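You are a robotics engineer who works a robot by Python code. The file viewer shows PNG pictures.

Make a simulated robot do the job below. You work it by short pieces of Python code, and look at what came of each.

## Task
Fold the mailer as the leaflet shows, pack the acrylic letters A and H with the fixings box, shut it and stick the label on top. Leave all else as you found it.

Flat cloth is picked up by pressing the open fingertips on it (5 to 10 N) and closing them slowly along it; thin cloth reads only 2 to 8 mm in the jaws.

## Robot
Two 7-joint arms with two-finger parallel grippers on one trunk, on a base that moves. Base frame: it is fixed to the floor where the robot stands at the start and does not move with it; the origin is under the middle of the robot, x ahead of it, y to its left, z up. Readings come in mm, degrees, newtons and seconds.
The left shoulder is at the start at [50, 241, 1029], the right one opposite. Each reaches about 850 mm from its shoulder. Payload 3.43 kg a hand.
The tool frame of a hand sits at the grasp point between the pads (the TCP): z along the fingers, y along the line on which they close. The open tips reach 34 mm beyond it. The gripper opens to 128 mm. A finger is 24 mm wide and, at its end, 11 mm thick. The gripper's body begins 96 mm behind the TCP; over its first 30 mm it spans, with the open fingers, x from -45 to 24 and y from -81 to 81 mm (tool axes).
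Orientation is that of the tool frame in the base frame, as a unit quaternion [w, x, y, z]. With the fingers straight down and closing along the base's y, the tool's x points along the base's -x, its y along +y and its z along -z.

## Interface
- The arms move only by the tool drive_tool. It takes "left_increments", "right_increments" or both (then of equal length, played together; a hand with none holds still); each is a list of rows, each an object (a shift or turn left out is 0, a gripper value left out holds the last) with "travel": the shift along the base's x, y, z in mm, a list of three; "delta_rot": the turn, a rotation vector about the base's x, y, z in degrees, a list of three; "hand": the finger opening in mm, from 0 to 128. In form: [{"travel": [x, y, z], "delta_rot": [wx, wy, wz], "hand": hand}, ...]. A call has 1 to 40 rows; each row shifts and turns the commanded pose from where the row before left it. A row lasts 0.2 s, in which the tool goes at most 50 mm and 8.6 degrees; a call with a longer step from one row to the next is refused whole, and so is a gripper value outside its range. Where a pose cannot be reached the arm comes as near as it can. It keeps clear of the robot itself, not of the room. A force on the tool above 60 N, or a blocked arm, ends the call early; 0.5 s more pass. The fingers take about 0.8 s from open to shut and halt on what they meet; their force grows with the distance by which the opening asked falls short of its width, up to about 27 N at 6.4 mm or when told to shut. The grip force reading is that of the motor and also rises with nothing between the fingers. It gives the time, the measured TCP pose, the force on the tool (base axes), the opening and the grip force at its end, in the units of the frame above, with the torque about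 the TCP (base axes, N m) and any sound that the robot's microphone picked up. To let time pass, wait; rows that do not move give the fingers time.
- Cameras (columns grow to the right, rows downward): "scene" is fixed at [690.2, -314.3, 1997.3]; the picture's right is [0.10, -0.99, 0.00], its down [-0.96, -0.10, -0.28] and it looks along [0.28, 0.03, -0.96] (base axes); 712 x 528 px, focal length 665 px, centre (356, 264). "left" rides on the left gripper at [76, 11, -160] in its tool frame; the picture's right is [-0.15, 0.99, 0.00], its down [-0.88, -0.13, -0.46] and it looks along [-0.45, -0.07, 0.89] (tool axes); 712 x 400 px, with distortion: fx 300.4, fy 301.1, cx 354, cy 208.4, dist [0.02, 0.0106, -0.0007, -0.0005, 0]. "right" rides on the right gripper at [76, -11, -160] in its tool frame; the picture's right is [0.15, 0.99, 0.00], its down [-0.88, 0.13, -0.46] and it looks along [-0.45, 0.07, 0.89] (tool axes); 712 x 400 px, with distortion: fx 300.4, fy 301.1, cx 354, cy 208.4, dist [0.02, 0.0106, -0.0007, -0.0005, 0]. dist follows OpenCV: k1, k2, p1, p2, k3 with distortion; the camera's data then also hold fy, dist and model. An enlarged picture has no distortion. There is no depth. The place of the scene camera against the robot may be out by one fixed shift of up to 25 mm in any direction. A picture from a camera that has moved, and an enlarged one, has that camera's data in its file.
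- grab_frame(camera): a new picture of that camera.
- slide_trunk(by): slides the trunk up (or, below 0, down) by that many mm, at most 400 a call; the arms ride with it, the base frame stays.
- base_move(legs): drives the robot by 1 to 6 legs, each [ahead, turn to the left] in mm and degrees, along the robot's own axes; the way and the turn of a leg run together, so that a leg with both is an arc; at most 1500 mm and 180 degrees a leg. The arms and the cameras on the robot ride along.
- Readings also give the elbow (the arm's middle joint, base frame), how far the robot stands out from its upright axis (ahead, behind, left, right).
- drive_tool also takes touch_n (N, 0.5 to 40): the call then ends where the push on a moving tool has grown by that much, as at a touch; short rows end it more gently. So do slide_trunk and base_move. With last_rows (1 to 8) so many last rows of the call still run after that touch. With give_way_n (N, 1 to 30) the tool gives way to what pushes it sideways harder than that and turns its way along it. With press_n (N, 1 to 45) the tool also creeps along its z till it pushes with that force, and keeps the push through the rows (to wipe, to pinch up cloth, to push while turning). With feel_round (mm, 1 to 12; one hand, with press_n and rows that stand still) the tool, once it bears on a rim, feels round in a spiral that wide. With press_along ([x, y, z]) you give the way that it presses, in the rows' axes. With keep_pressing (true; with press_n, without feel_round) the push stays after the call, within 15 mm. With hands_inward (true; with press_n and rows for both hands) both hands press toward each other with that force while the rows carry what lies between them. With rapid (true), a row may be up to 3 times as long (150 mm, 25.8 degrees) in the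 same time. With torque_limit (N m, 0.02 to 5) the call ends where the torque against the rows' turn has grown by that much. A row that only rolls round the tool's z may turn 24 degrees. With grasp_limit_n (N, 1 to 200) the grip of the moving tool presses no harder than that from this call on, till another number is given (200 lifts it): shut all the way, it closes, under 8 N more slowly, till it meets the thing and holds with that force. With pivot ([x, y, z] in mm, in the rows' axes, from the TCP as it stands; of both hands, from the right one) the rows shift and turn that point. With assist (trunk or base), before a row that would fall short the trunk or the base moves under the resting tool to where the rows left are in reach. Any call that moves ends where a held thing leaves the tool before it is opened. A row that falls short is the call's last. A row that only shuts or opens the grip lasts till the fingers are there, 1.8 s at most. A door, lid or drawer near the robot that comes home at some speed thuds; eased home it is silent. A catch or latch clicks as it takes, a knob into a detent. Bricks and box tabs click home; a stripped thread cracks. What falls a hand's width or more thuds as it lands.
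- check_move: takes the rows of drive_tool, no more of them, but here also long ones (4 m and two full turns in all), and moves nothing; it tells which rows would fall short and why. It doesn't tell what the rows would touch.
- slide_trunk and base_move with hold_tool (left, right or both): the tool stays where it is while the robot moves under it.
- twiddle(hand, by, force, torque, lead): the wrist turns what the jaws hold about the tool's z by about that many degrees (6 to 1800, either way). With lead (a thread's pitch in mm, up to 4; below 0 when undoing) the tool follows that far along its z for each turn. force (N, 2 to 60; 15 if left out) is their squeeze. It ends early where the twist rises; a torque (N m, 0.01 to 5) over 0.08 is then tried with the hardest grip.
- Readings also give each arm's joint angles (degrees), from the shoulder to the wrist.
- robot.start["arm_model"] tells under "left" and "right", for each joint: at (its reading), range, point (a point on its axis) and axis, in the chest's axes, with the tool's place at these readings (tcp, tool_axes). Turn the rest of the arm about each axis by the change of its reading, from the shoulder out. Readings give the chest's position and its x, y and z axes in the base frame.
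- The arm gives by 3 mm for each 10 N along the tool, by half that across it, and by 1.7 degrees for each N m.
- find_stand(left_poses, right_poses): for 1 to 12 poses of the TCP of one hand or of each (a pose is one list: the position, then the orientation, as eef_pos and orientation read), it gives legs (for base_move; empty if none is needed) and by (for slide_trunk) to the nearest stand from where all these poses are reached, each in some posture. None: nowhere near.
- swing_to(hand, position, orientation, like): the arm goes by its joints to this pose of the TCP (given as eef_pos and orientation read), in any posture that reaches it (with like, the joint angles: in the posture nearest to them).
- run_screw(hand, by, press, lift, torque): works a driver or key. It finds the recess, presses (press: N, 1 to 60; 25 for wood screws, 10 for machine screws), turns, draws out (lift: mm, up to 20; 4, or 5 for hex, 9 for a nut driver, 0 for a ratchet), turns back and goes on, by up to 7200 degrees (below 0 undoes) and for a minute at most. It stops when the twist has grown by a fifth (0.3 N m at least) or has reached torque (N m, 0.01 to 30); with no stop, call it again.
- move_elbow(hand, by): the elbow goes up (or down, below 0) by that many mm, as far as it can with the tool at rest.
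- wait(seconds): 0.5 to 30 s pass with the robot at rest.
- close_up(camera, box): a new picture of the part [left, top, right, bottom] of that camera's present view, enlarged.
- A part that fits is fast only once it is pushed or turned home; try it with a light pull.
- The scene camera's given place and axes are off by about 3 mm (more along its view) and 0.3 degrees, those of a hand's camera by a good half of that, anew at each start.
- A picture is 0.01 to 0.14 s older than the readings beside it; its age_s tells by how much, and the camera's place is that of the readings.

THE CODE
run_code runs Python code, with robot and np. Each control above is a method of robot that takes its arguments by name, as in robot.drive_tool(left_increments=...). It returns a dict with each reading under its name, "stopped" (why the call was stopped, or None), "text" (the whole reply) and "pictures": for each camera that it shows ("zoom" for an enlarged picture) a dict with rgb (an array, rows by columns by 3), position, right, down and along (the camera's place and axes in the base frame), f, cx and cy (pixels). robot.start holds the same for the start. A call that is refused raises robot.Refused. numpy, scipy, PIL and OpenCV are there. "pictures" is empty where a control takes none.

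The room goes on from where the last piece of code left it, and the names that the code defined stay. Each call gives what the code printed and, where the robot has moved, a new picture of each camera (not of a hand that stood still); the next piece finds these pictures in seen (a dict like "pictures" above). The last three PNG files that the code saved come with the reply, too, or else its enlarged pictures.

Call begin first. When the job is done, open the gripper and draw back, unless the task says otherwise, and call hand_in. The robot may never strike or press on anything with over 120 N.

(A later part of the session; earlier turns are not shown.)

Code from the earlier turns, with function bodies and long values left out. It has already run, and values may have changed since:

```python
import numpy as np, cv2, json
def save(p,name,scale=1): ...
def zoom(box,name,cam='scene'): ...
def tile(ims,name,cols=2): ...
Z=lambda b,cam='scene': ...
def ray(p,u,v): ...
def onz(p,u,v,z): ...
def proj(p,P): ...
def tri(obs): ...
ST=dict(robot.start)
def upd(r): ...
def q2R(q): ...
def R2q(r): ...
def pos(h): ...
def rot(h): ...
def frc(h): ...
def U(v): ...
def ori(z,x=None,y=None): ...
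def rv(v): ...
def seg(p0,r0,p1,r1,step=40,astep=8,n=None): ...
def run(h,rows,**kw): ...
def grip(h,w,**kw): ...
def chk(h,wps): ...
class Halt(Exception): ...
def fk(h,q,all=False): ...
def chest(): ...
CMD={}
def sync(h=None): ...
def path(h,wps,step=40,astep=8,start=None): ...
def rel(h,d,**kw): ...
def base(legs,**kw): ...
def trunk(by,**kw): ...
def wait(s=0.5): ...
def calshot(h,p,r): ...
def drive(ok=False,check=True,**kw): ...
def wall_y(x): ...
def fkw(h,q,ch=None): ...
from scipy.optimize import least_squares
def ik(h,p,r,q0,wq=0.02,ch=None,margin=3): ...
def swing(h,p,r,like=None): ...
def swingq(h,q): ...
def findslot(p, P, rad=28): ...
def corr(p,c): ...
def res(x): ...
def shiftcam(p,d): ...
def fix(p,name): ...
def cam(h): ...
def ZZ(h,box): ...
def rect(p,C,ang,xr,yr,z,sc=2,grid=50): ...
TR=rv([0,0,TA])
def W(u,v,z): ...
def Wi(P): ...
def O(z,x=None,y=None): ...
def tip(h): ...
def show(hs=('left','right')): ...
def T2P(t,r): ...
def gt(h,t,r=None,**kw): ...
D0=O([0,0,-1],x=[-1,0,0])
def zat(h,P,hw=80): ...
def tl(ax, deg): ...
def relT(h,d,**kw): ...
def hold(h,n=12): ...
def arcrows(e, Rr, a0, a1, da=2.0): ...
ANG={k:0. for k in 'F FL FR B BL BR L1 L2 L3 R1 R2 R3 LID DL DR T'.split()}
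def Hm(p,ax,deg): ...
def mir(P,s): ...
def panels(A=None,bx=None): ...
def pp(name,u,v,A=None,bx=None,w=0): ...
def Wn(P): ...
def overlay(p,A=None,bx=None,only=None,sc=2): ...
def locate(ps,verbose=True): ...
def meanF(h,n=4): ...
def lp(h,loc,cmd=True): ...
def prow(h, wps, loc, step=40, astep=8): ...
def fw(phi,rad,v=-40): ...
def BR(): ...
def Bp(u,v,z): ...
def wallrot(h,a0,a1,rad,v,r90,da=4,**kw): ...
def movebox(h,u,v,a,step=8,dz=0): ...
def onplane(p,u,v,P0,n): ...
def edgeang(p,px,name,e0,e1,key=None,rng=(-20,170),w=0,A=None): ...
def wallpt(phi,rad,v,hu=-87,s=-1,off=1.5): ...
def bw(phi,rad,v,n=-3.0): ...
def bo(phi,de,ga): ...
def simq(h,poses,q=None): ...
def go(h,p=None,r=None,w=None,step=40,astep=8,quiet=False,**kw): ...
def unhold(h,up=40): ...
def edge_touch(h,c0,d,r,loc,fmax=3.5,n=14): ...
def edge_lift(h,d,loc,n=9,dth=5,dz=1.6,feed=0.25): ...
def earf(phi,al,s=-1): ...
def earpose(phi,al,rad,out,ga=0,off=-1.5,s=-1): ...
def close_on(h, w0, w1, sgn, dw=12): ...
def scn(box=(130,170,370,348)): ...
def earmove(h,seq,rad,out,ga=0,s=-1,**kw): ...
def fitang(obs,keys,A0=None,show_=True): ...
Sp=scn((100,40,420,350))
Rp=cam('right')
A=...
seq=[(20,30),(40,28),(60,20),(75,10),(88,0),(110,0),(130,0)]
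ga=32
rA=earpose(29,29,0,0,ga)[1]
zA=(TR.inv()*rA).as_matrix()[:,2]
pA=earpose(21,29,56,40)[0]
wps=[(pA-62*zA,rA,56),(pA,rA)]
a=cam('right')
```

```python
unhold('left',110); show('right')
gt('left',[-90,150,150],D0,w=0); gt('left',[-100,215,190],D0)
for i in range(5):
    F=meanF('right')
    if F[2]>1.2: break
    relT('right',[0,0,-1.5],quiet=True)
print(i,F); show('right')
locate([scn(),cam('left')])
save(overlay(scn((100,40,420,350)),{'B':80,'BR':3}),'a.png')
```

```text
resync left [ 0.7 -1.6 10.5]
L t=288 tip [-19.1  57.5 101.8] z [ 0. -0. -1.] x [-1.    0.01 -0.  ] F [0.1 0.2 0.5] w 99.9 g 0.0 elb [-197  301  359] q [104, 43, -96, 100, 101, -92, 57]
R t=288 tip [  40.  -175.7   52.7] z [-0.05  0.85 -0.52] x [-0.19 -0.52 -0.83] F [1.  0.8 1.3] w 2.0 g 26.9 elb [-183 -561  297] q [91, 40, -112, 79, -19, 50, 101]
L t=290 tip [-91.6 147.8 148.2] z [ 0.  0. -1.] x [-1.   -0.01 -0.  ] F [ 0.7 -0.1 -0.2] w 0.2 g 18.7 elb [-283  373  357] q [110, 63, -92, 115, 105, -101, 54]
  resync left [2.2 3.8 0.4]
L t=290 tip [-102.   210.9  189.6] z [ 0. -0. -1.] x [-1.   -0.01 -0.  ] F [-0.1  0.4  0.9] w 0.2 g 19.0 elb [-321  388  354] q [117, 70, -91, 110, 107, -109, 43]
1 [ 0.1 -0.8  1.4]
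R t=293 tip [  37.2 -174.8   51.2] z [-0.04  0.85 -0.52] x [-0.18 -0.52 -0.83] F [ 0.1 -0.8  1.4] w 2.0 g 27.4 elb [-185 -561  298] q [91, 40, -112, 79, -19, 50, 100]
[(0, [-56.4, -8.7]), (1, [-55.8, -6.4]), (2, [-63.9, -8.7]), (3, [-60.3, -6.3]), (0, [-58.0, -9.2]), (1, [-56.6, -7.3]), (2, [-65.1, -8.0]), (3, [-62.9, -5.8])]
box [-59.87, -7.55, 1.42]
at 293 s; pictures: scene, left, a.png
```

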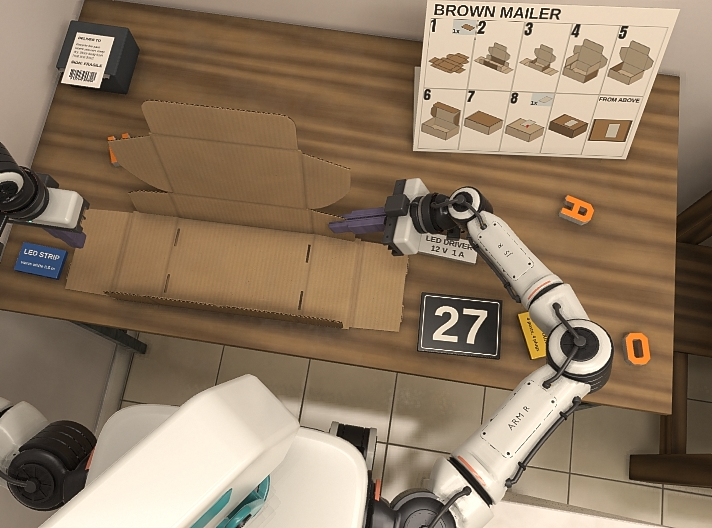

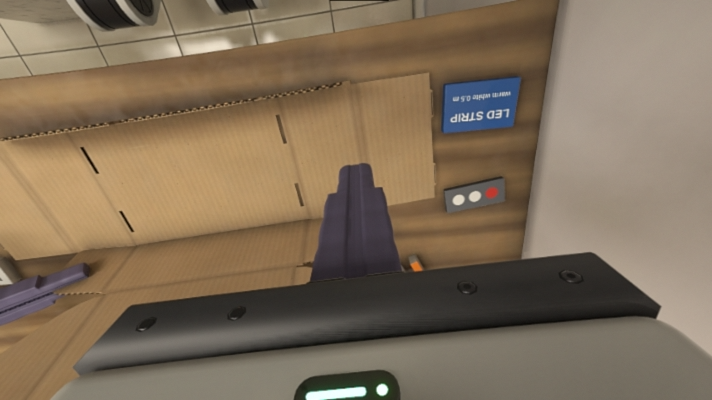

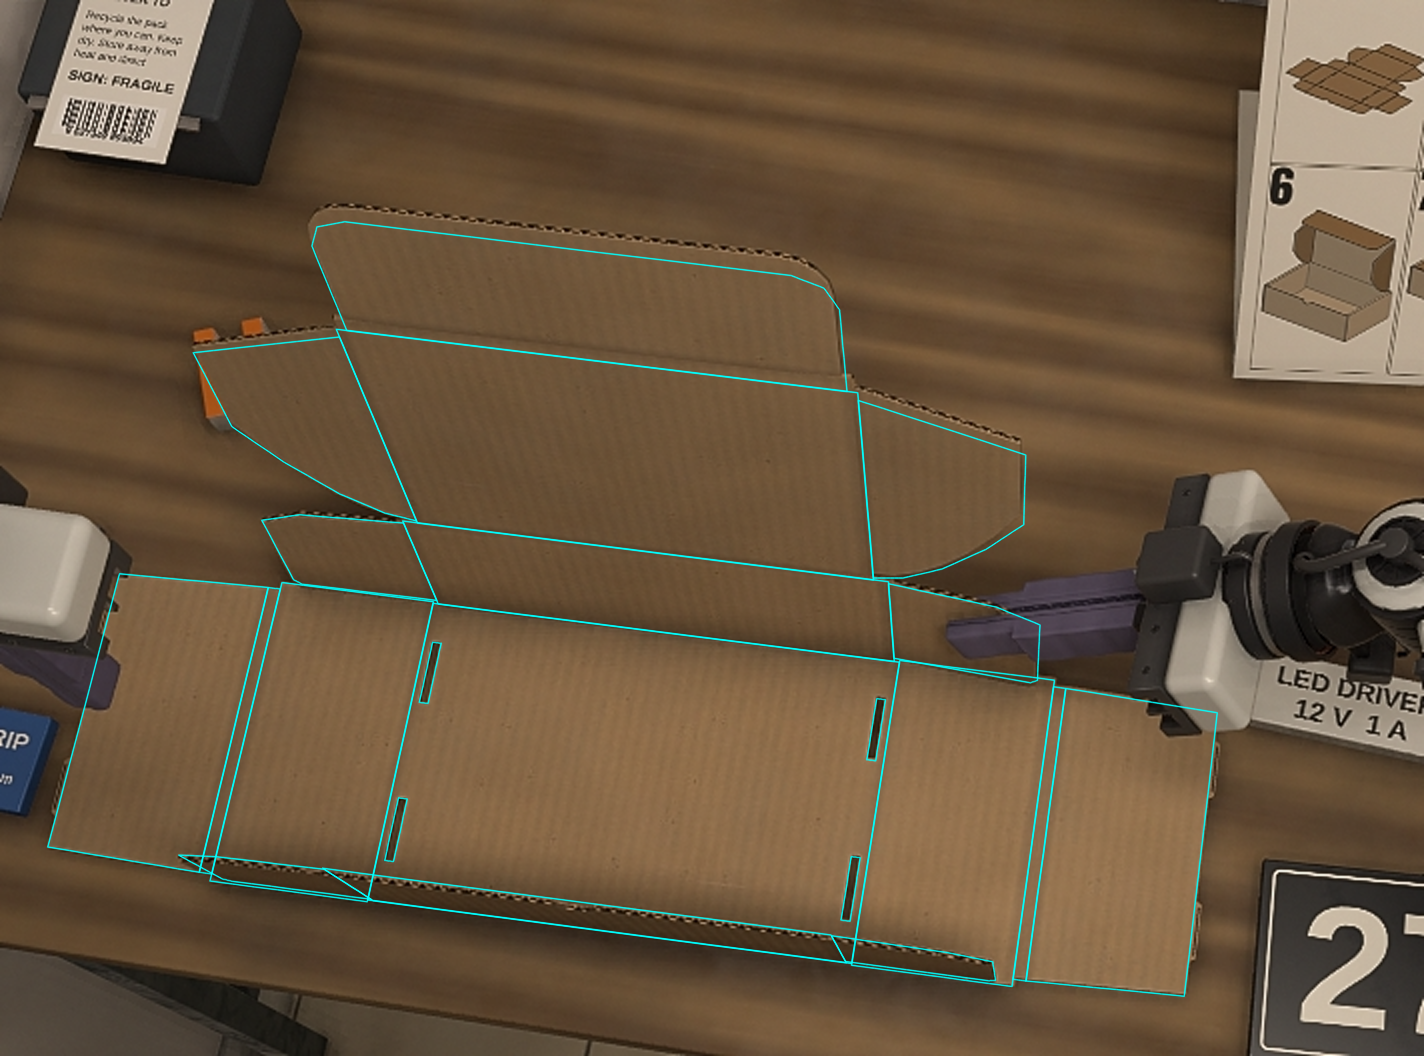

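```python
gt('left',[-65,205,215],D0)
def about(h,P,ax,deg,da=4,**kw):
    P=W(*P); ax=TR.apply(ax); p,r=CMD[h]; n=int(np.ceil(abs(deg)/da))
    wps=[(P+rv(ax*d).apply(p-P),rv(ax*d)*r) for d in np.linspace(0,deg,n+1)[1:]]
    res=run(h,path(h,wps),**kw); show(h); print('  torque',TR.inv().apply(ST[h+'_torque']).round(2).tolist()); return res
BH=Bp(87,0,0); BAX=Bp(0,-1,0)-Bp(0,0,0)
about('right',BH,BAX,16)
about('right',BH,BAX,16)
save(overlay(scn((100,40,420,350)),{'B':111,'BR':3}),'a.png')
```

```text
L t=294 tip [-65.  206.6 213.5] z [-0. -0. -1.] x [-1.  0.  0.] F [ 0.1 -0.2 -0.2] w 0.2 g 19.4 elb [-288  370  373] q [117, 63, -90, 100, 107, -111, 40]
R t=296 tip [  21.9 -175.5   52.1] z [ 0.1   0.85 -0.51] x [ 0.05 -0.52 -0.85] F [ 0.6 -0.1  0.6] w 2.0 g 27.0 elb [-214 -598  299] q [91, 48, -111, 94, -26, 34, 92]
  torque [0.33, 0.25, 0.0]
R t=297 tip [   7.9 -175.4   47. ] z [ 0.24  0.86 -0.46] x [ 0.29 -0.51 -0.81] F [ 0.5 -1.   1.3] w 2.0 g 27.0 elb [-238 -620  279] q [86, 54, -109, 106, -32, 20, 80]
  torque [0.36, 0.2, 0.09]
at 297 s; pictures: scene, right, left, a.png
```

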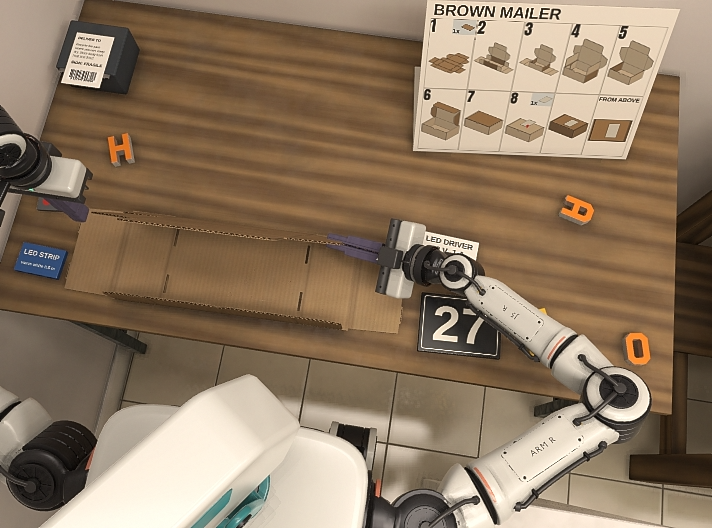

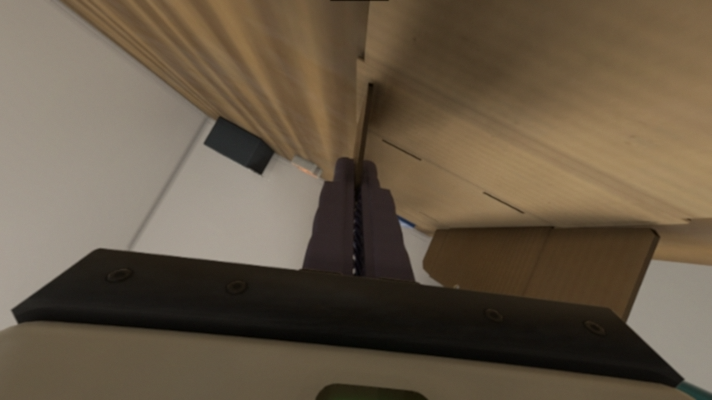

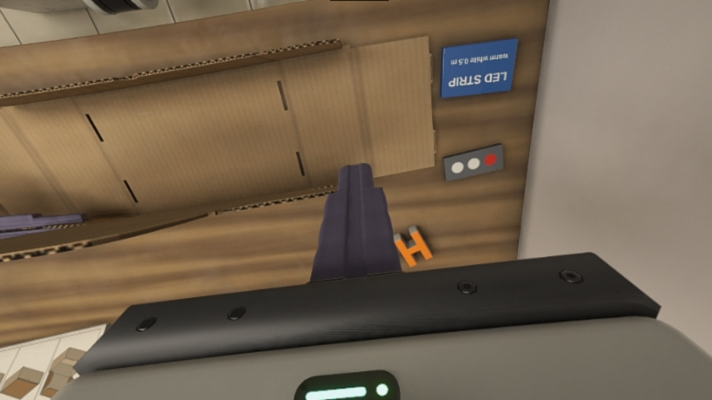

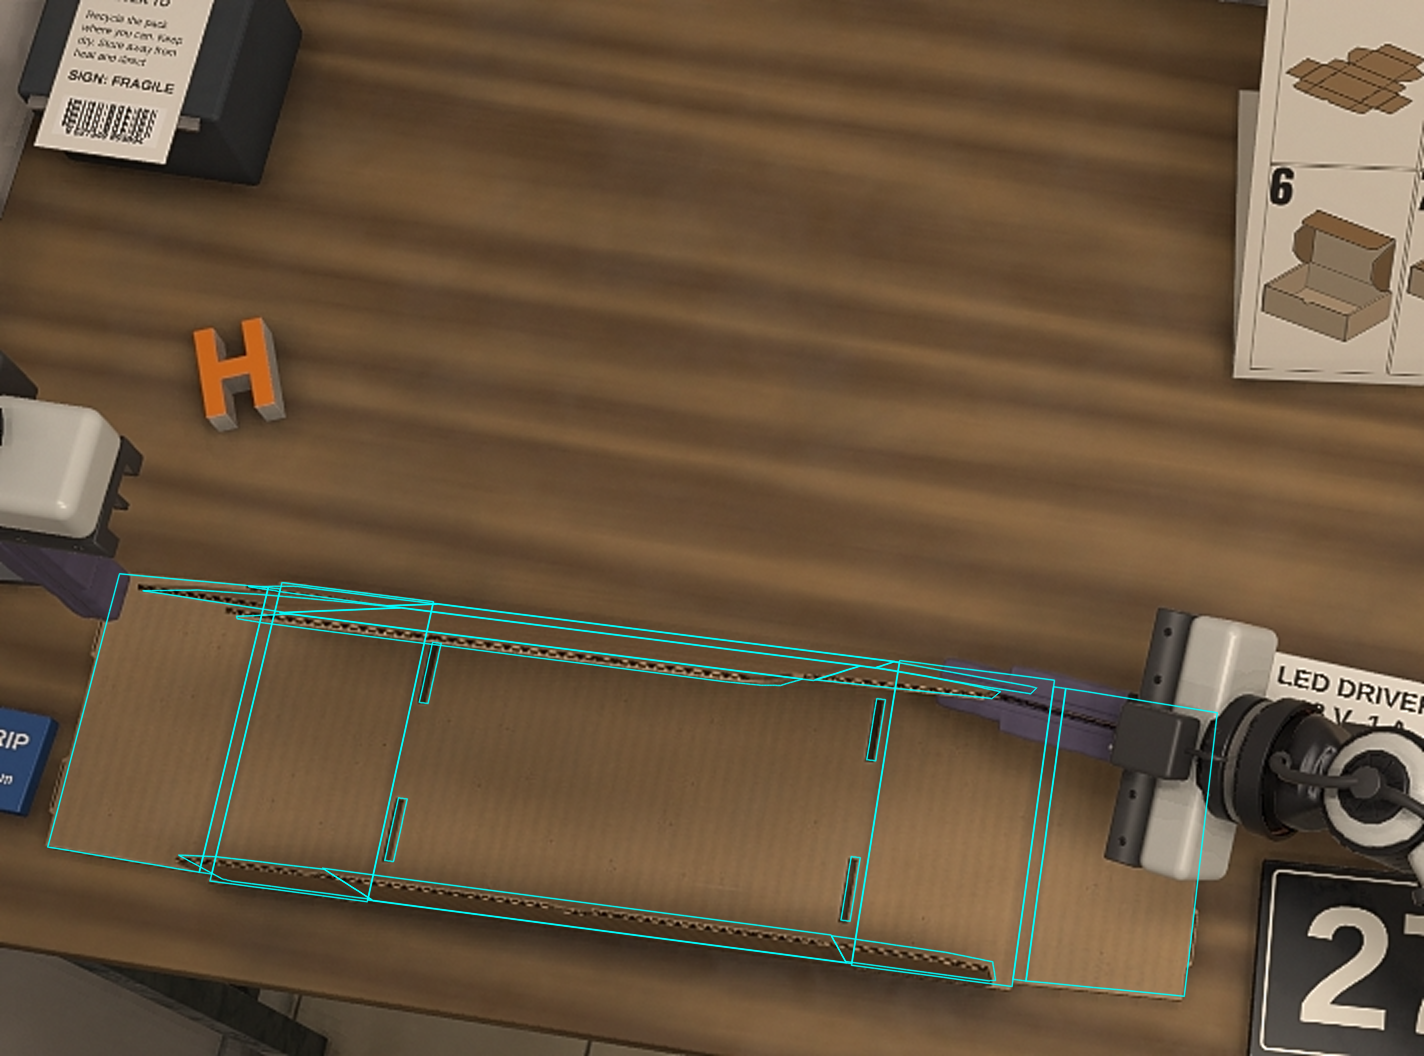

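```python
relT('left',[0,0,20])
about('right',BH,BAX,15,da=3)
Sp=scn((100,40,420,350)); a=overlay(Sp,{'B':126,'BR':3},sc=1); b=overlay(cam('left'),{'B':126,'BR':3},sc=1)
about('right',BH,BAX,-37,da=4)
locate([scn(),cam('left')])
tile([a,b,overlay(scn((100,40,420,350)),{'B':89,'BR':3},sc=1)],'a.png')
```

```text
L t=297 tip [-64.6 206.7 235.2] z [ 0.  0. -1.] x [-1.  0. -0.] F [ 0.  -0.5  0.4] w 0.2 g 18.6 elb [-287  369  383] q [121, 61, -92, 97, 109, -113, 39]
R t=299 tip [  -3.8 -176.    40. ] z [ 0.36  0.85 -0.38] x [ 0.49 -0.52 -0.7 ] F [0.  1.2 2.1] w 2.0 g 26.4 elb [-265 -633  247] q [74, 59, -101, 113, -37, 10, 66]
  torque [0.26, 0.2, 0.27]
R t=302 tip [  28.1 -174.1   51.5] z [ 0.05  0.85 -0.53] x [-0.03 -0.53 -0.85] F [-0.1  0.2  0.8] w 1.9 g 27.4 elb [-200 -584  300] q [92, 45, -112, 90, -24, 40, 95]
  torque [0.57, 0.08, -0.01]
[(0, [-56.6, -7.5]), (1, [-55.9, -5.8]), (2, [-62.0, -7.3]), (3, [-58.7, -5.7]), (0, [-58.2, -9.9]), (1, [-56.4, -8.8]), (2, [-63.3, -8.2]), (3, [-60.7, -6.7])]
box [-58.98, -7.49, 0.97]
at 302 s; pictures: scene, right, left, a.png
```

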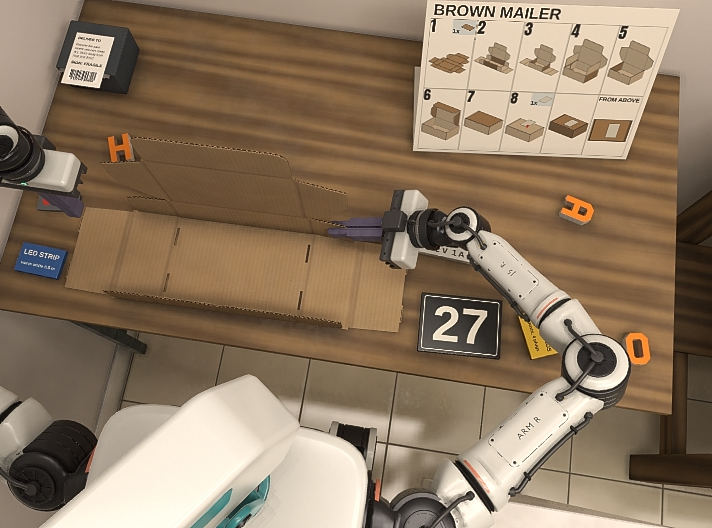

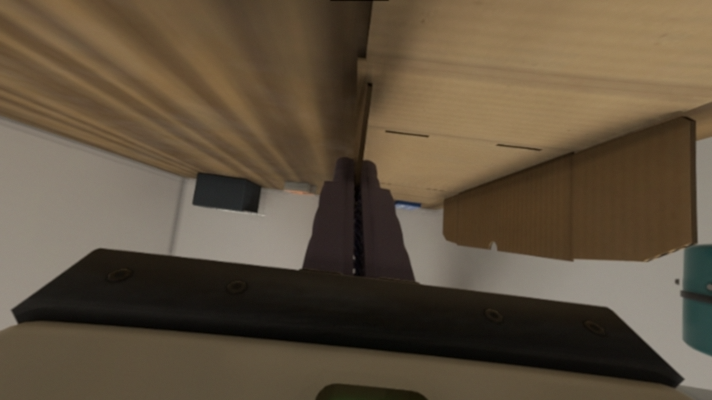

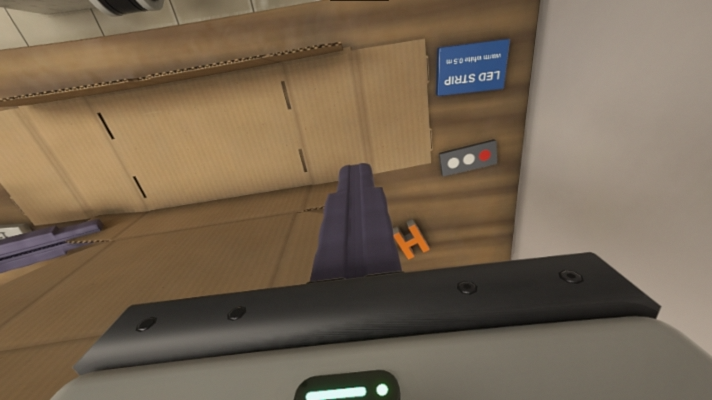

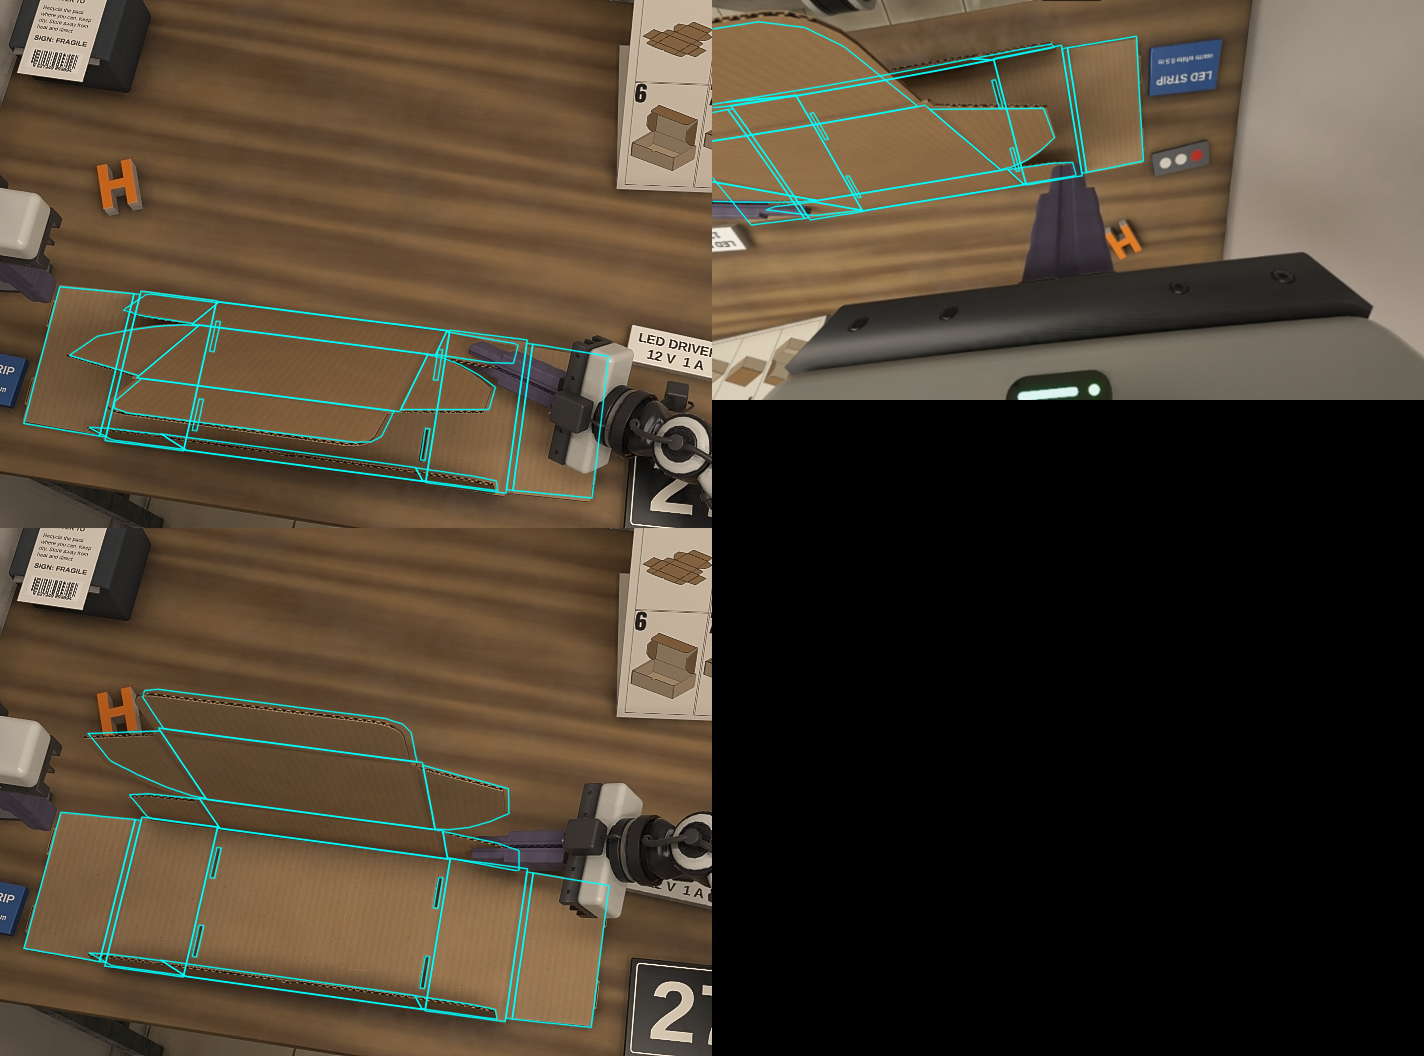

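```python
grip('right',60); wait(1.5)
locate([scn(),cam('left')])
ANG.update(B=88,BR=12)
tile([overlay(scn((100,100,380,308)),sc=1),overlay(cam('right'),sc=1)],'a.png')
```

```text
R t=303 tip [  28.5 -175.6   51.3] z [ 0.05  0.85 -0.53] x [-0.03 -0.53 -0.85] F [-0.   0.1 -0.1] w 60.0 g 0.0 elb [-201 -583  300] q [92, 45, -112, 89, -24, 40, 96]
[(0, [-58.5, -8.7]), (1, [-57.1, -7.2]), (2, [-62.3, -8.1]), (3, [-59.3, -6.8]), (0, [-59.6, -8.6]), (1, [-56.9, -7.7]), (2, [-62.8, -9.0]), (3, [-60.9, -7.7])]
box [-59.68, -7.98, 0.75]
at 305 s; pictures: scene, right, a.png
```

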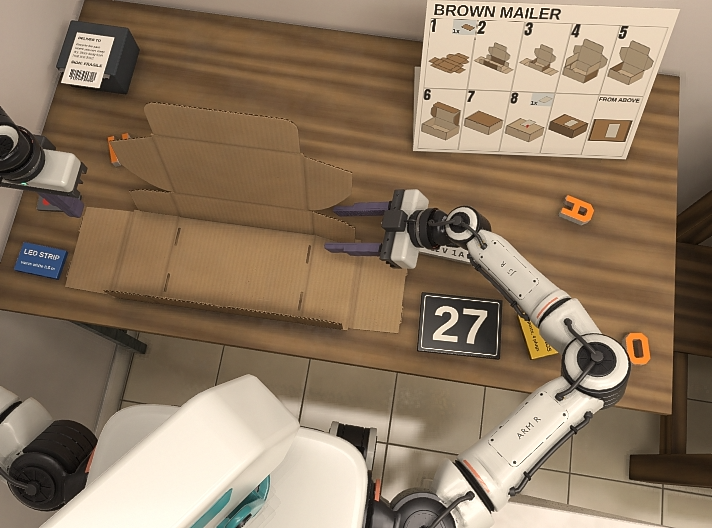

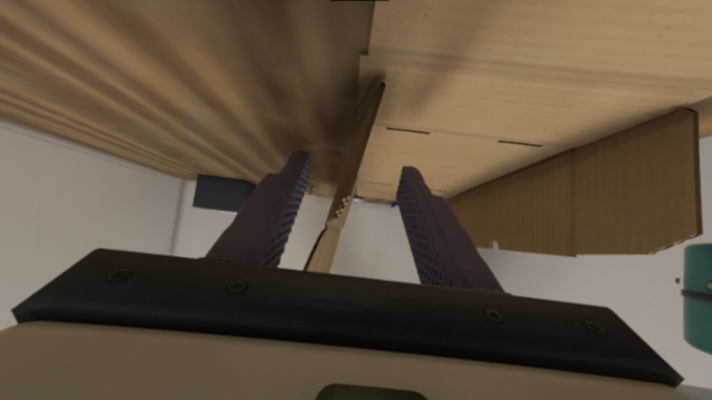

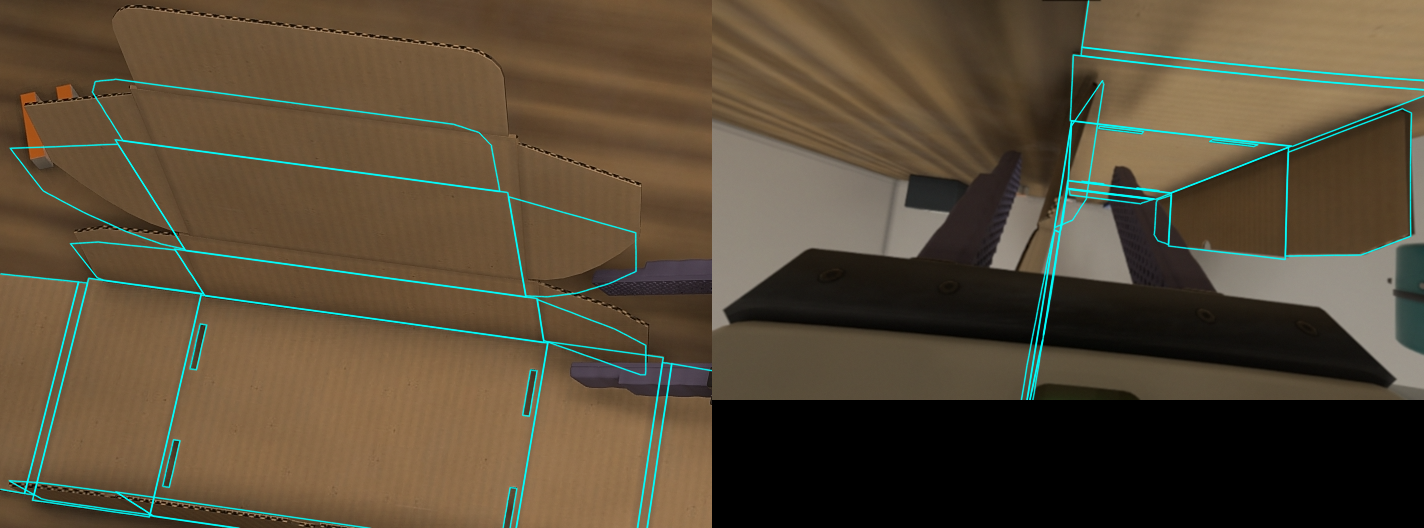

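```python
Sp=scn((100,100,380,308))
A=fitang([(Sp,(25,105),'DL',310,202),(Sp,(641,185),'DR',310,-202),(Sp,(517,137),'LID',344,-123),(Sp,(74,233),'BL',157,213),(Sp,(648,325),'BR',157,-213)],['B','LID','BR'])
ANG.update(A); ga=42
run('right',prow('right',[earpose(ANG['B'],ANG['BR'],50,34,ga)],[0,0,34],step=5,astep=3)); show('right')
grip('right',0)
earmove('right',[(80,8),(84,4),(88,0)],50,34,ga)
BH=Bp(87,0,0); BAX=Bp(0,-1,0)-Bp(0,0,0)
about('right',BH,BAX,28); about('right',BH,BAX,17,da=3)
locate([scn(),cam('left')])
tile([overlay(scn((100,160,380,368)),{'B':133,'BR':0,'LID':0},sc=2)],'a.png',1)
```

```text
{'B': 80.6, 'LID': -2.1, 'BR': 8.0} [-0.3 -1.4  2.1  1.3  1.6  0.6 -0.6 -0.5  1.8  0.6]
R t=306 tip [  33.5 -173.2   49.3] z [-0.02  0.73 -0.68] x [-0.2  -0.67 -0.71] F [0.1 1.  0.3] w 60.0 g 0.1 elb [-180 -548  343] q [102, 36, -121, 86, -26, 44, 115]
R t=308 tip [  32.2 -170.    50. ] z [-0.02  0.73 -0.68] x [-0.21 -0.67 -0.71] F [ 0.4 -0.8 -0.2] w 2.2 g 26.1 elb [-180 -545  346] q [102, 36, -121, 86, -26, 44, 115]
R t=309 tip [  31.4 -170.8   48.8] z [-0.04  0.74 -0.67] x [-0.02 -0.67 -0.74] F [-0.1  0.8  0.2] w 2.2 g 25.3 elb [-176 -549  331] q [100, 37, -118, 84, -28, 46, 105]
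  torque [-0.04, 0.07, 0.01]
R t=311 tip [   6.3 -171.8   44.8] z [ 0.28  0.75 -0.6 ] x [ 0.33 -0.67 -0.67] F [-0.4  0.1  0.2] w 2.2 g 25.6 elb [-212 -590  355] q [106, 46, -130, 111, -48, 10, 101]
  torque [-0.04, 0.14, 0.01]
R t=312 tip [  -4.3 -173.3   36.4] z [ 0.45  0.74 -0.5 ] x [ 0.5  -0.67 -0.55] F [0.2 0.8 1.2] w 2.2 g 26.1 elb [-207 -579  377] q [111, 42, -145, 121, -50, -17, 90]
  torque [-0.01, 0.19, -0.01]
[]
at 312 s; pictures: scene, right, a.png
```

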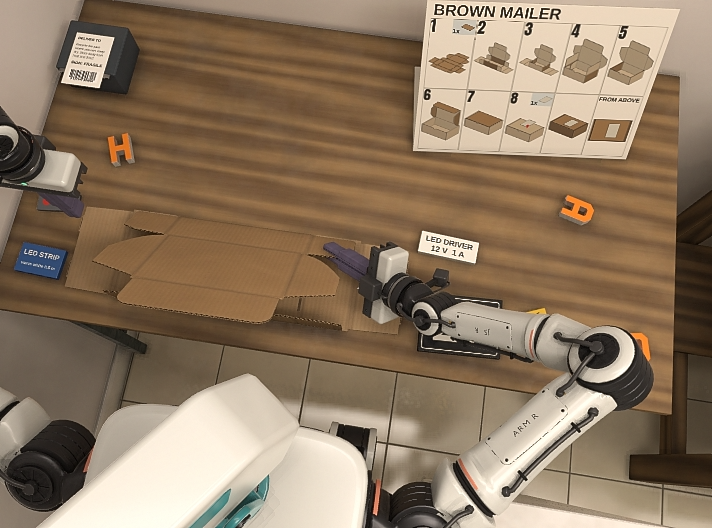

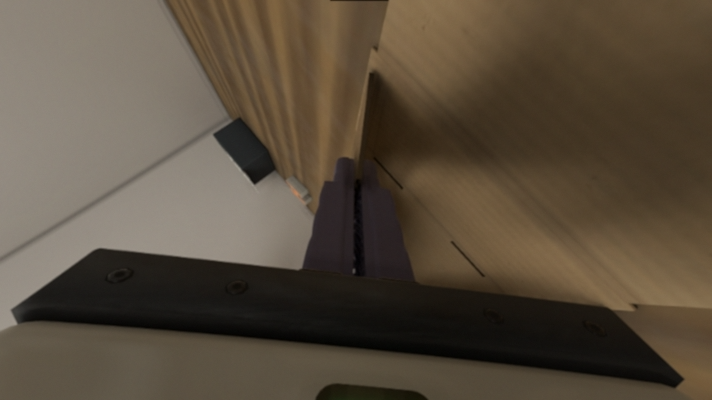

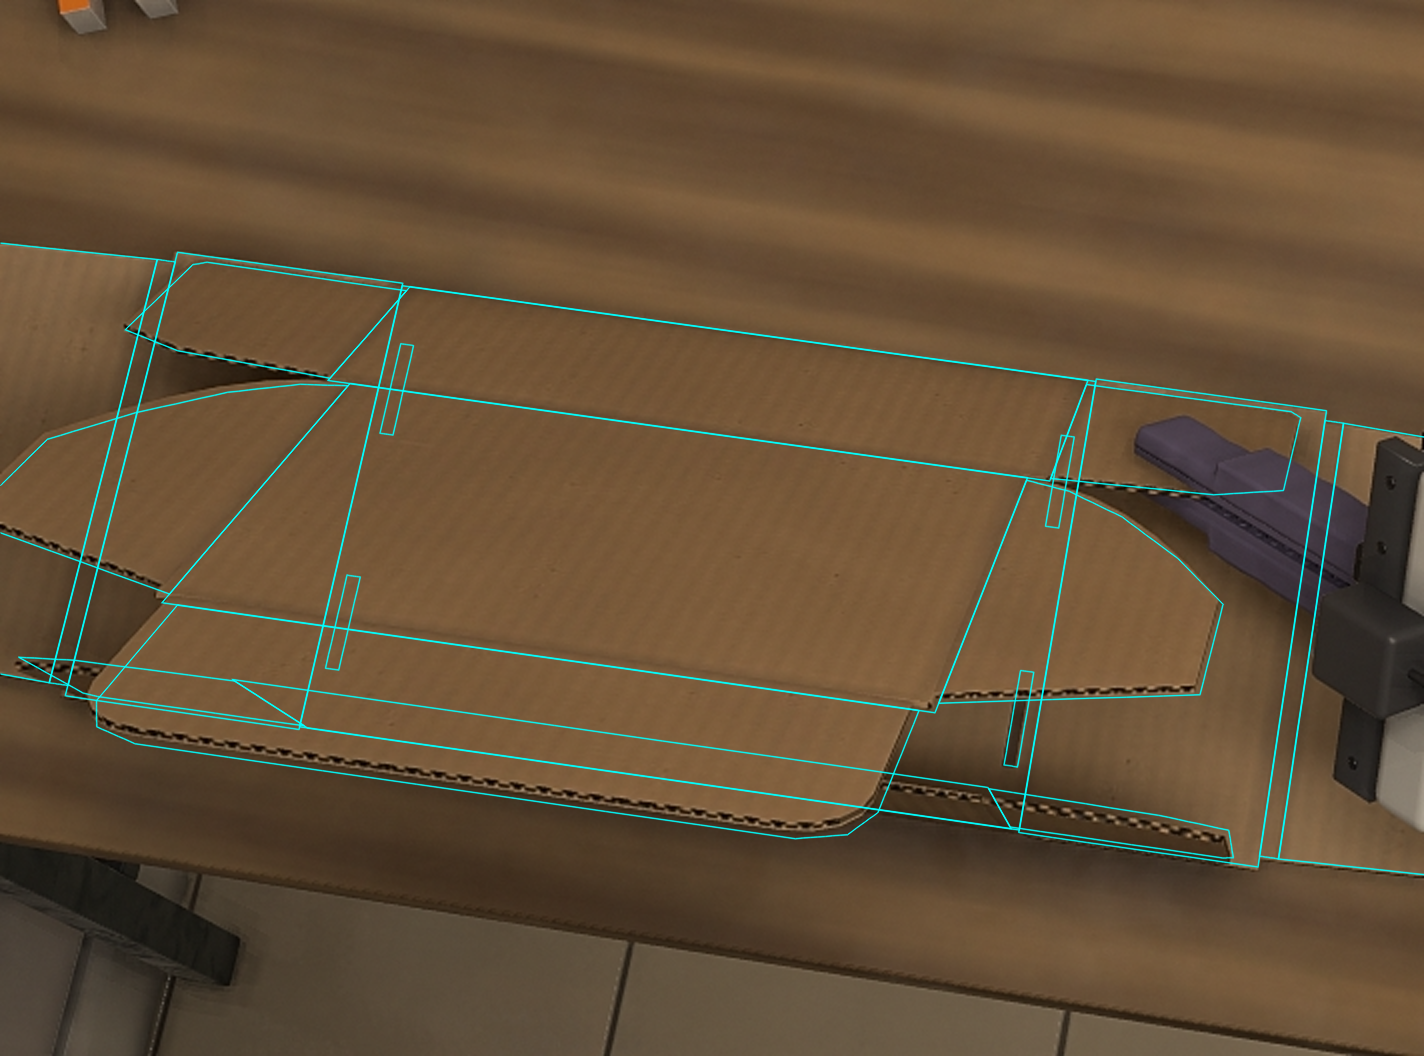

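```python
about('right',BH,BAX,2,da=2)
about('right',BH,BAX,-45,da=4)
grip('right',60); wait(1.5)
locate([scn(),cam('left')])
ANG.update(B=89,BR=6,LID=0)
Sp=scn((100,100,380,308))
tile([overlay(Sp,sc=1),overlay(cam('right'),sc=1)],'a.png')
```

```text
R t=313 tip [  -6.3 -172.1   36.7] z [ 0.46  0.75 -0.48] x [ 0.53 -0.67 -0.53] F [-0.   0.1  0.2] w 2.2 g 25.4 elb [-210 -583  368] q [110, 43, -145, 122, -48, -19, 86]
  torque [-0.13, 0.2, -0.06]
R t=316 tip [  28.8 -171.4   49. ] z [-0.01  0.74 -0.67] x [ 0.01 -0.67 -0.74] F [ 0.5  0.1 -0.5] w 2.2 g 25.4 elb [-180 -550  347] q [102, 37, -122, 87, -26, 42, 101]
  torque [-0.11, -0.01, 0.01]
R t=317 tip [  30.2 -171.1   49.4] z [-0.01  0.74 -0.67] x [ 0.01 -0.67 -0.74] F [ 0.5 -0.8 -0.3] w 60.2 g 0.1 elb [-180 -550  347] q [102, 37, -122, 87, -25, 42, 101]
[(0, [-59.7, -13.0]), (1, [-58.3, -8.1]), (2, [-74.0, -12.8]), (3, [-65.8, -7.4]), (0, [-60.6, -12.9]), (1, [-57.9, -8.7]), (2, [-73.5, -13.6]), (3, [-70.8, -8.9])]
box [-65.08, -10.68, 2.71]
at 319 s; pictures: scene, right, a.png
```

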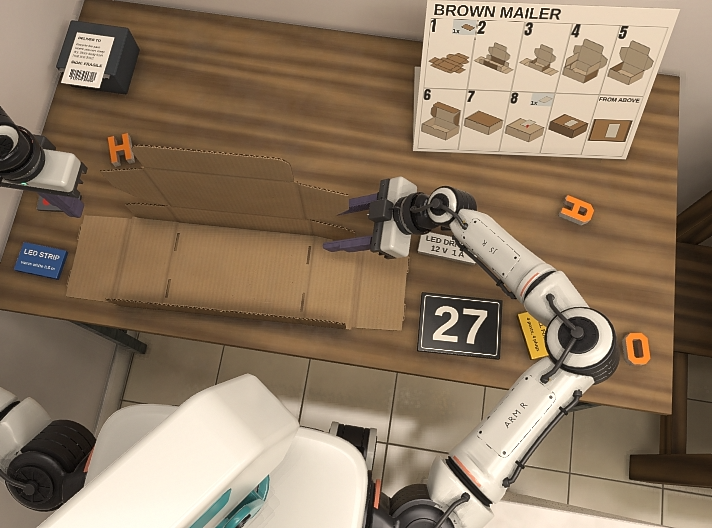

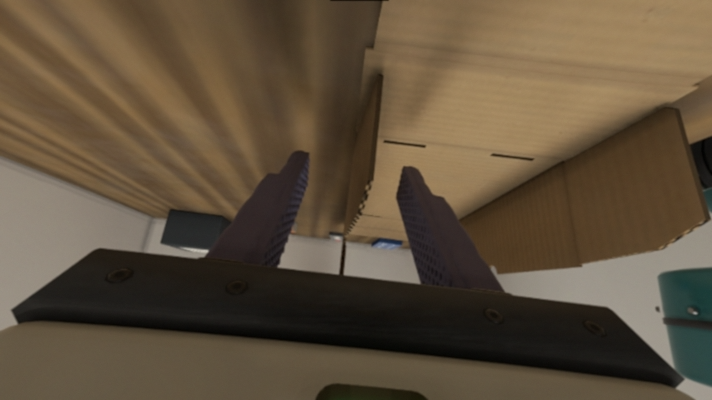

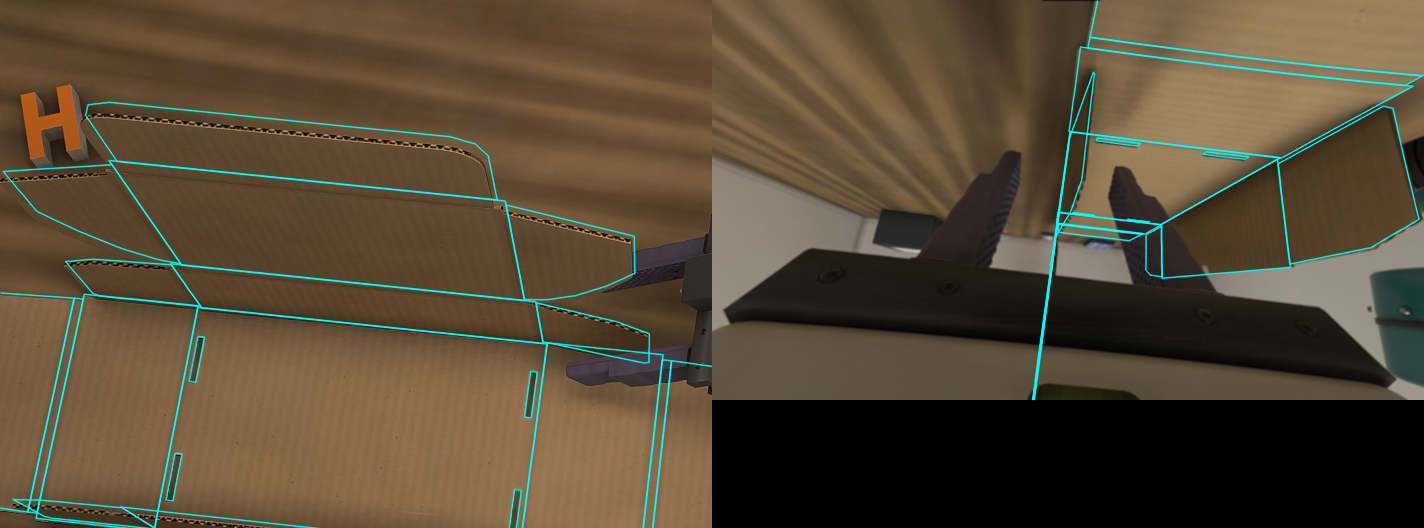

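```python
ANG.update(B=90.3,BR=6,LID=0,F=88.5)
from matplotlib.path import Path as MP
```

```text
Traceback (most recent call last):
  File "code64", line 2, in <module>
    from matplotlib.path import Path as MP
ModuleNotFoundError: No module named 'matplotlib'
at 319 s; pictures: none, as the robot has not moved
```

```python
_PS={}
def psamp(k,poly,d=4.0):
    key=(k,tuple(poly))
    if key not in _PS:
        P=np.array(poly,np.float32); lo,hi=P.min(0),P.max(0)
        G=[(u,v) for u in np.arange(lo[0],hi[0],d) for v in np.arange(lo[1],hi[1],d) if cv2.pointPolygonTest(P,(float(u),float(v)),False)>0]
        for a,b in zip(poly,poly[1:]+poly[:1]): G+=list(np.linspace(a,b,int(np.hypot(a[0]-b[0],a[1]-b[1])/1.5)+2))
        G=np.array(G); _PS[key]=np.concatenate([np.c_[G,np.full(len(G),w),np.ones(len(G))] for w in (0,-3.)])
    return _PS[key]
def cloud(A=None,bx=None): return {k:(psamp(k,poly)@M.T)[:,:3] for k,(M,poly) in panels(A,bx).items() if not k.startswith('slot')}
def handboxes(h,w):
    cy=11 if h=='left' else -11; o={}
    for s,n in((1,'+'),(-1,'-')):
        for nm,t,z0,z1 in(('tip',11,9,34),('fin',16,-40,9),('root',19,-96,-40)):
            ys=sorted([s*w/2,s*(w/2+t)]); o[nm+n]=([-12,ys[0],z0],[12,ys[1],z1])
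    o['body']=([-45,-81,-160],[26,81,-96]); o['flange']=([-47,-47,-200],[47,47,-160]); o['block']=([-76,-26,-185],[-30,26,-120])
    o['cam']=([55,cy-26,-198],[112,cy+26,-147]); o['brk']=([30,-22,-205],[90,22,-172]); o['wrist']=([-58,-58,-294],[58,58,-200])
    return o
def sdbox(P,lo,hi):
    lo,hi=np.array(lo,float),np.array(hi,float); q=np.abs(P-(lo+hi)/2)-(hi-lo)/2
    return np.linalg.norm(np.maximum(q,0),axis=1)+np.minimum(q.max(1),0)
def boxpts(lo,hi,d=8):
    g=[np.linspace(lo[i],hi[i],max(2,int((hi[i]-lo[i])/d)+1)) for i in range(3)]; return np.stack(np.meshgrid(*g),-1).reshape(-1,3)
OBJ={'driver':boxpts([20,-452,-3],[72,-338,22]),'plate':boxpts([-162,-512,-3],[-43,-355,10]),'strip':boxpts([-133,319,-3],[-72,405,24]),'remote':boxpts([-4,322,-3],[42,402,14]),'H':boxpts([105,238,-3],[182,298,28]),'disp':boxpts([255,292,-3],[392,415,112]),'leaf':boxpts([235,-760,-3],[430,-280,330],15)}
def clear(h,t,r,w,A=None,lim=12,skip=(),bx=None):
    rT=TR.inv()*r; p=np.array(t,float)-34*rT.as_matrix()[:,2]; HB=handboxes(h,w); out=[]
    for k,P in {**cloud(A,bx),**OBJ}.items():
        if k in skip: continue
        Q=rT.inv().apply(P-p); best=min((sdbox(Q,*b).min(),n) for n,b in HB.items())
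        if best[0]<lim: out.append('%s/%s %.1f'%(k,best[1],best[0]))
    cs=[(rT.apply(np.array(np.meshgrid(*zip(*b))).T.reshape(-1,3))+p,n) for n,b in HB.items()]
    zt=min((c[:,2].min()+3,n) for c,n in cs); vw=min((459-c[:,1].max(),n) for c,n in cs)
    if zt[0]<lim: out.append('table/%s %.1f'%(zt[1],zt[0]))
    if vw[0]<2*lim: out.append('wall/%s %.1f'%(vw[1],vw[0]))
    return out
def touchpose(h,name,uv,A,r,w=0,side=-1,gap=0,parts=('tip','fin','root'),loc=(0,0,34)):
    # tip position so that the fingers just touch the panel's outer (side=-1) or inner (+1) face near uv
    M,poly=panels(A)[name]; n=side*M[:3,2]; P=cloud(A)[name]; rT=TR.inv()*r; HB=[b for k,b in handboxes(h,w).items() if k.startswith(parts)]
    t0=(M@[uv[0],uv[1],0,1])[:3]+rT.apply(np.array([0,0,34.])-loc)
    def d(s):
        Q=rT.inv().apply(P-(t0+n*s-34*rT.as_matrix()[:,2])); return min(sdbox(Q,*b).min() for b in HB)
    s=90.
    for i in range(60):
        e=d(s)-0.05
        if e<0.1: break
        s-=e
        if s<-30: break
    return t0+n*(s+gap)
rE=BR()*tl('v',-12)*tl('u',38)*D0
for a in (6,20,40,60,80,100,115,128):
    t=touchpose('right','BR',(87+45,-131-58),{'BR':a},rE); print(a,t,clear('right',t,rE,0,{'BR':a}))
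```

```text
6 [  45.4 -196.5   45.1] ['BR/fin+ 0.1', 'DR/body 5.1']
20 [  28.2 -198.3   45. ] ['BR/fin+ 0.1', 'DR/body 6.0']
40 [   6.5 -194.1   44.9] ['BR/tip+ 0.1', 'DR/body 10.8']
60 [ -12.3 -182.3   44.8] ['BR/tip+ 0.1']
80 [ -26.  -162.5   44.7] ['BR/tip+ 0.1']
100 [ -31.3 -142.4   44.7] ['BR/tip+ 0.1']
115 [ -30.9 -127.8   44.7] ['BR/tip+ 0.1', 'DR/block 10.1']
128 [ -28.  -115.8   44.7] ['BR/tip+ 0.1', 'DR/block 4.8']
at 319 s; pictures: none, as the robot has not moved
```

```python
rel('right',-75*CMD['right'][1].as_matrix()[:,2],step=20)
grip('right',0)
gt('right',[-20,-380,220])
qa=np.array(ST['right_joint angles'])
tp=T2P([-30,-380,200],D0); qb,e=ik('right',tp,D0,[108,45,-92,100,105,-95,70]); print(qb,e)
for s_ in np.linspace(0,1,7):
    T,A,P,_=fkw('right',qa+(qb-qa)*s_); print(Wi(T+34*A[:,2]),Wi(P[3]),Wi(P[5]))
```

```text
R t=320 tip [  30.7 -225.3   99.8] z [-0.01  0.74 -0.67] x [ 0.01 -0.67 -0.74] F [ 0.5 -0.3 -0.1] w 60.2 g 0.0 elb [-209 -584  367] q [109, 44, -122, 87, -26, 52, 101]
R t=321 tip [  30.6 -225.4  100. ] z [-0.01  0.74 -0.67] x [ 0.01 -0.67 -0.74] F [-0.3  0.6  0.9] w 0.0 g 20.8 elb [-209 -584  367] q [109, 44, -122, 87, -26, 52, 101]
R t=322 tip [ -21.8 -379.1  218.4] z [-0.    0.74 -0.67] x [ 0.01 -0.67 -0.74] F [0.4 0.3 0.8] w 0.0 g 21.3 elb [-312 -652  386] q [128, 65, -124, 87, -29, 78, 103]
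[ 112.3   47.2  -89.7   96.2  107.2 -104.6   51.1] 0.0034715681484837765
[ -22.4 -378.6  217.7] [-311.8 -652.   384.4] [ -20.7 -578.5  399.2]
[  82.1 -299.4  352.1] [-297.2 -643.6  388.6] [ -14.9 -543.6  414.4]
[ 173.7 -314.6  454.7] [-282.6 -634.6  391.4] [ -12.1 -508.5  427.9]
[ 237.4 -372.3  453.1] [-268.1 -625.   392.7] [ -12.4 -474.   439.9]
[ 234.3 -403.8  355.4] [-253.8 -614.7  392.7] [ -15.5 -440.7  450.7]
[ 135.9 -391.3  242.1] [-239.8 -603.9  391.2] [ -21.5 -409.2  460.7]
[ -30. -380.  200.] [-226.3 -592.7  388.5] [ -30. -380.  470.]
at 322 s; pictures: scene, right
```

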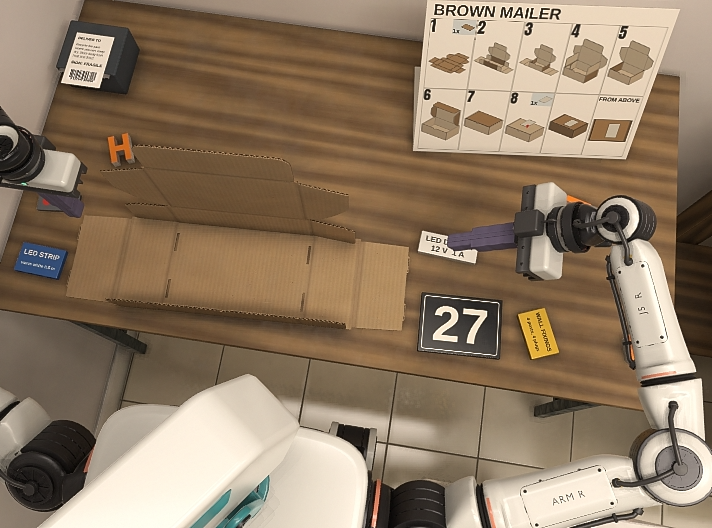

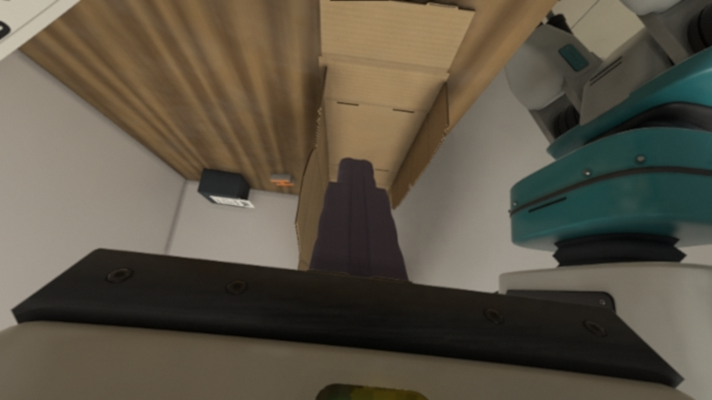

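```python
def swingpath(h,qb,ss=(1.0,0.8,0.67,0.55,0.4,0.25)):
    qa=np.array(ST[h+'_joint angles']); cur=0
    for it in range(6):
        done=False
        for s in [x for x in ss if x>cur+1e-6]:
            try: swingq(h,qa+(qb-qa)*s); cur=s; done=True; break
            except robot.Refused as e: pass
        if cur>=1: return
        if not done: raise Halt('no swing at %s'%cur)
swingq('right',qa+(qb-qa)*0.25)
swingq('right',qa+(qb-qa)*0.67)
swingq('right',qb)
```

```text
R t=324 tip [ 129.3 -296.6  413.6] z [ 0.53  0.85 -0.03] x [ 0.16 -0.13 -0.98] F [-0.1  0.3 -0.9] w 0.0 g 20.8 elb [-288 -642  386] q [122, 61, -113, 90, 3, 33, 91]
[121.7, 61.0, -112.9, 89.6, 3.3, 32.7, 91.0] None
R t=326 tip [ 232.4 -404.3  355.5] z [ 0.92  0.13 -0.36] x [-0.39  0.3  -0.87] F [-0.3  0.2 -0.1] w 0.0 g 21.1 elb [-253 -615  387] q [114, 54, -97, 94, 61, -46, 67]
[114.4, 53.5, -96.9, 93.6, 61.2, -45.8, 67.3] None
R t=328 tip [ -29.  -379.5  201.9] z [ 0.  0. -1.] x [-1. -0. -0.] F [ 1.1  0.2 -0.6] w 0.0 g 21.0 elb [-225 -593  384] q [110, 47, -86, 96, 106, -106, 51]
[109.8, 47.3, -86.4, 96.2, 105.9, -106.1, 51.4] None
at 328 s; pictures: scene, right
```

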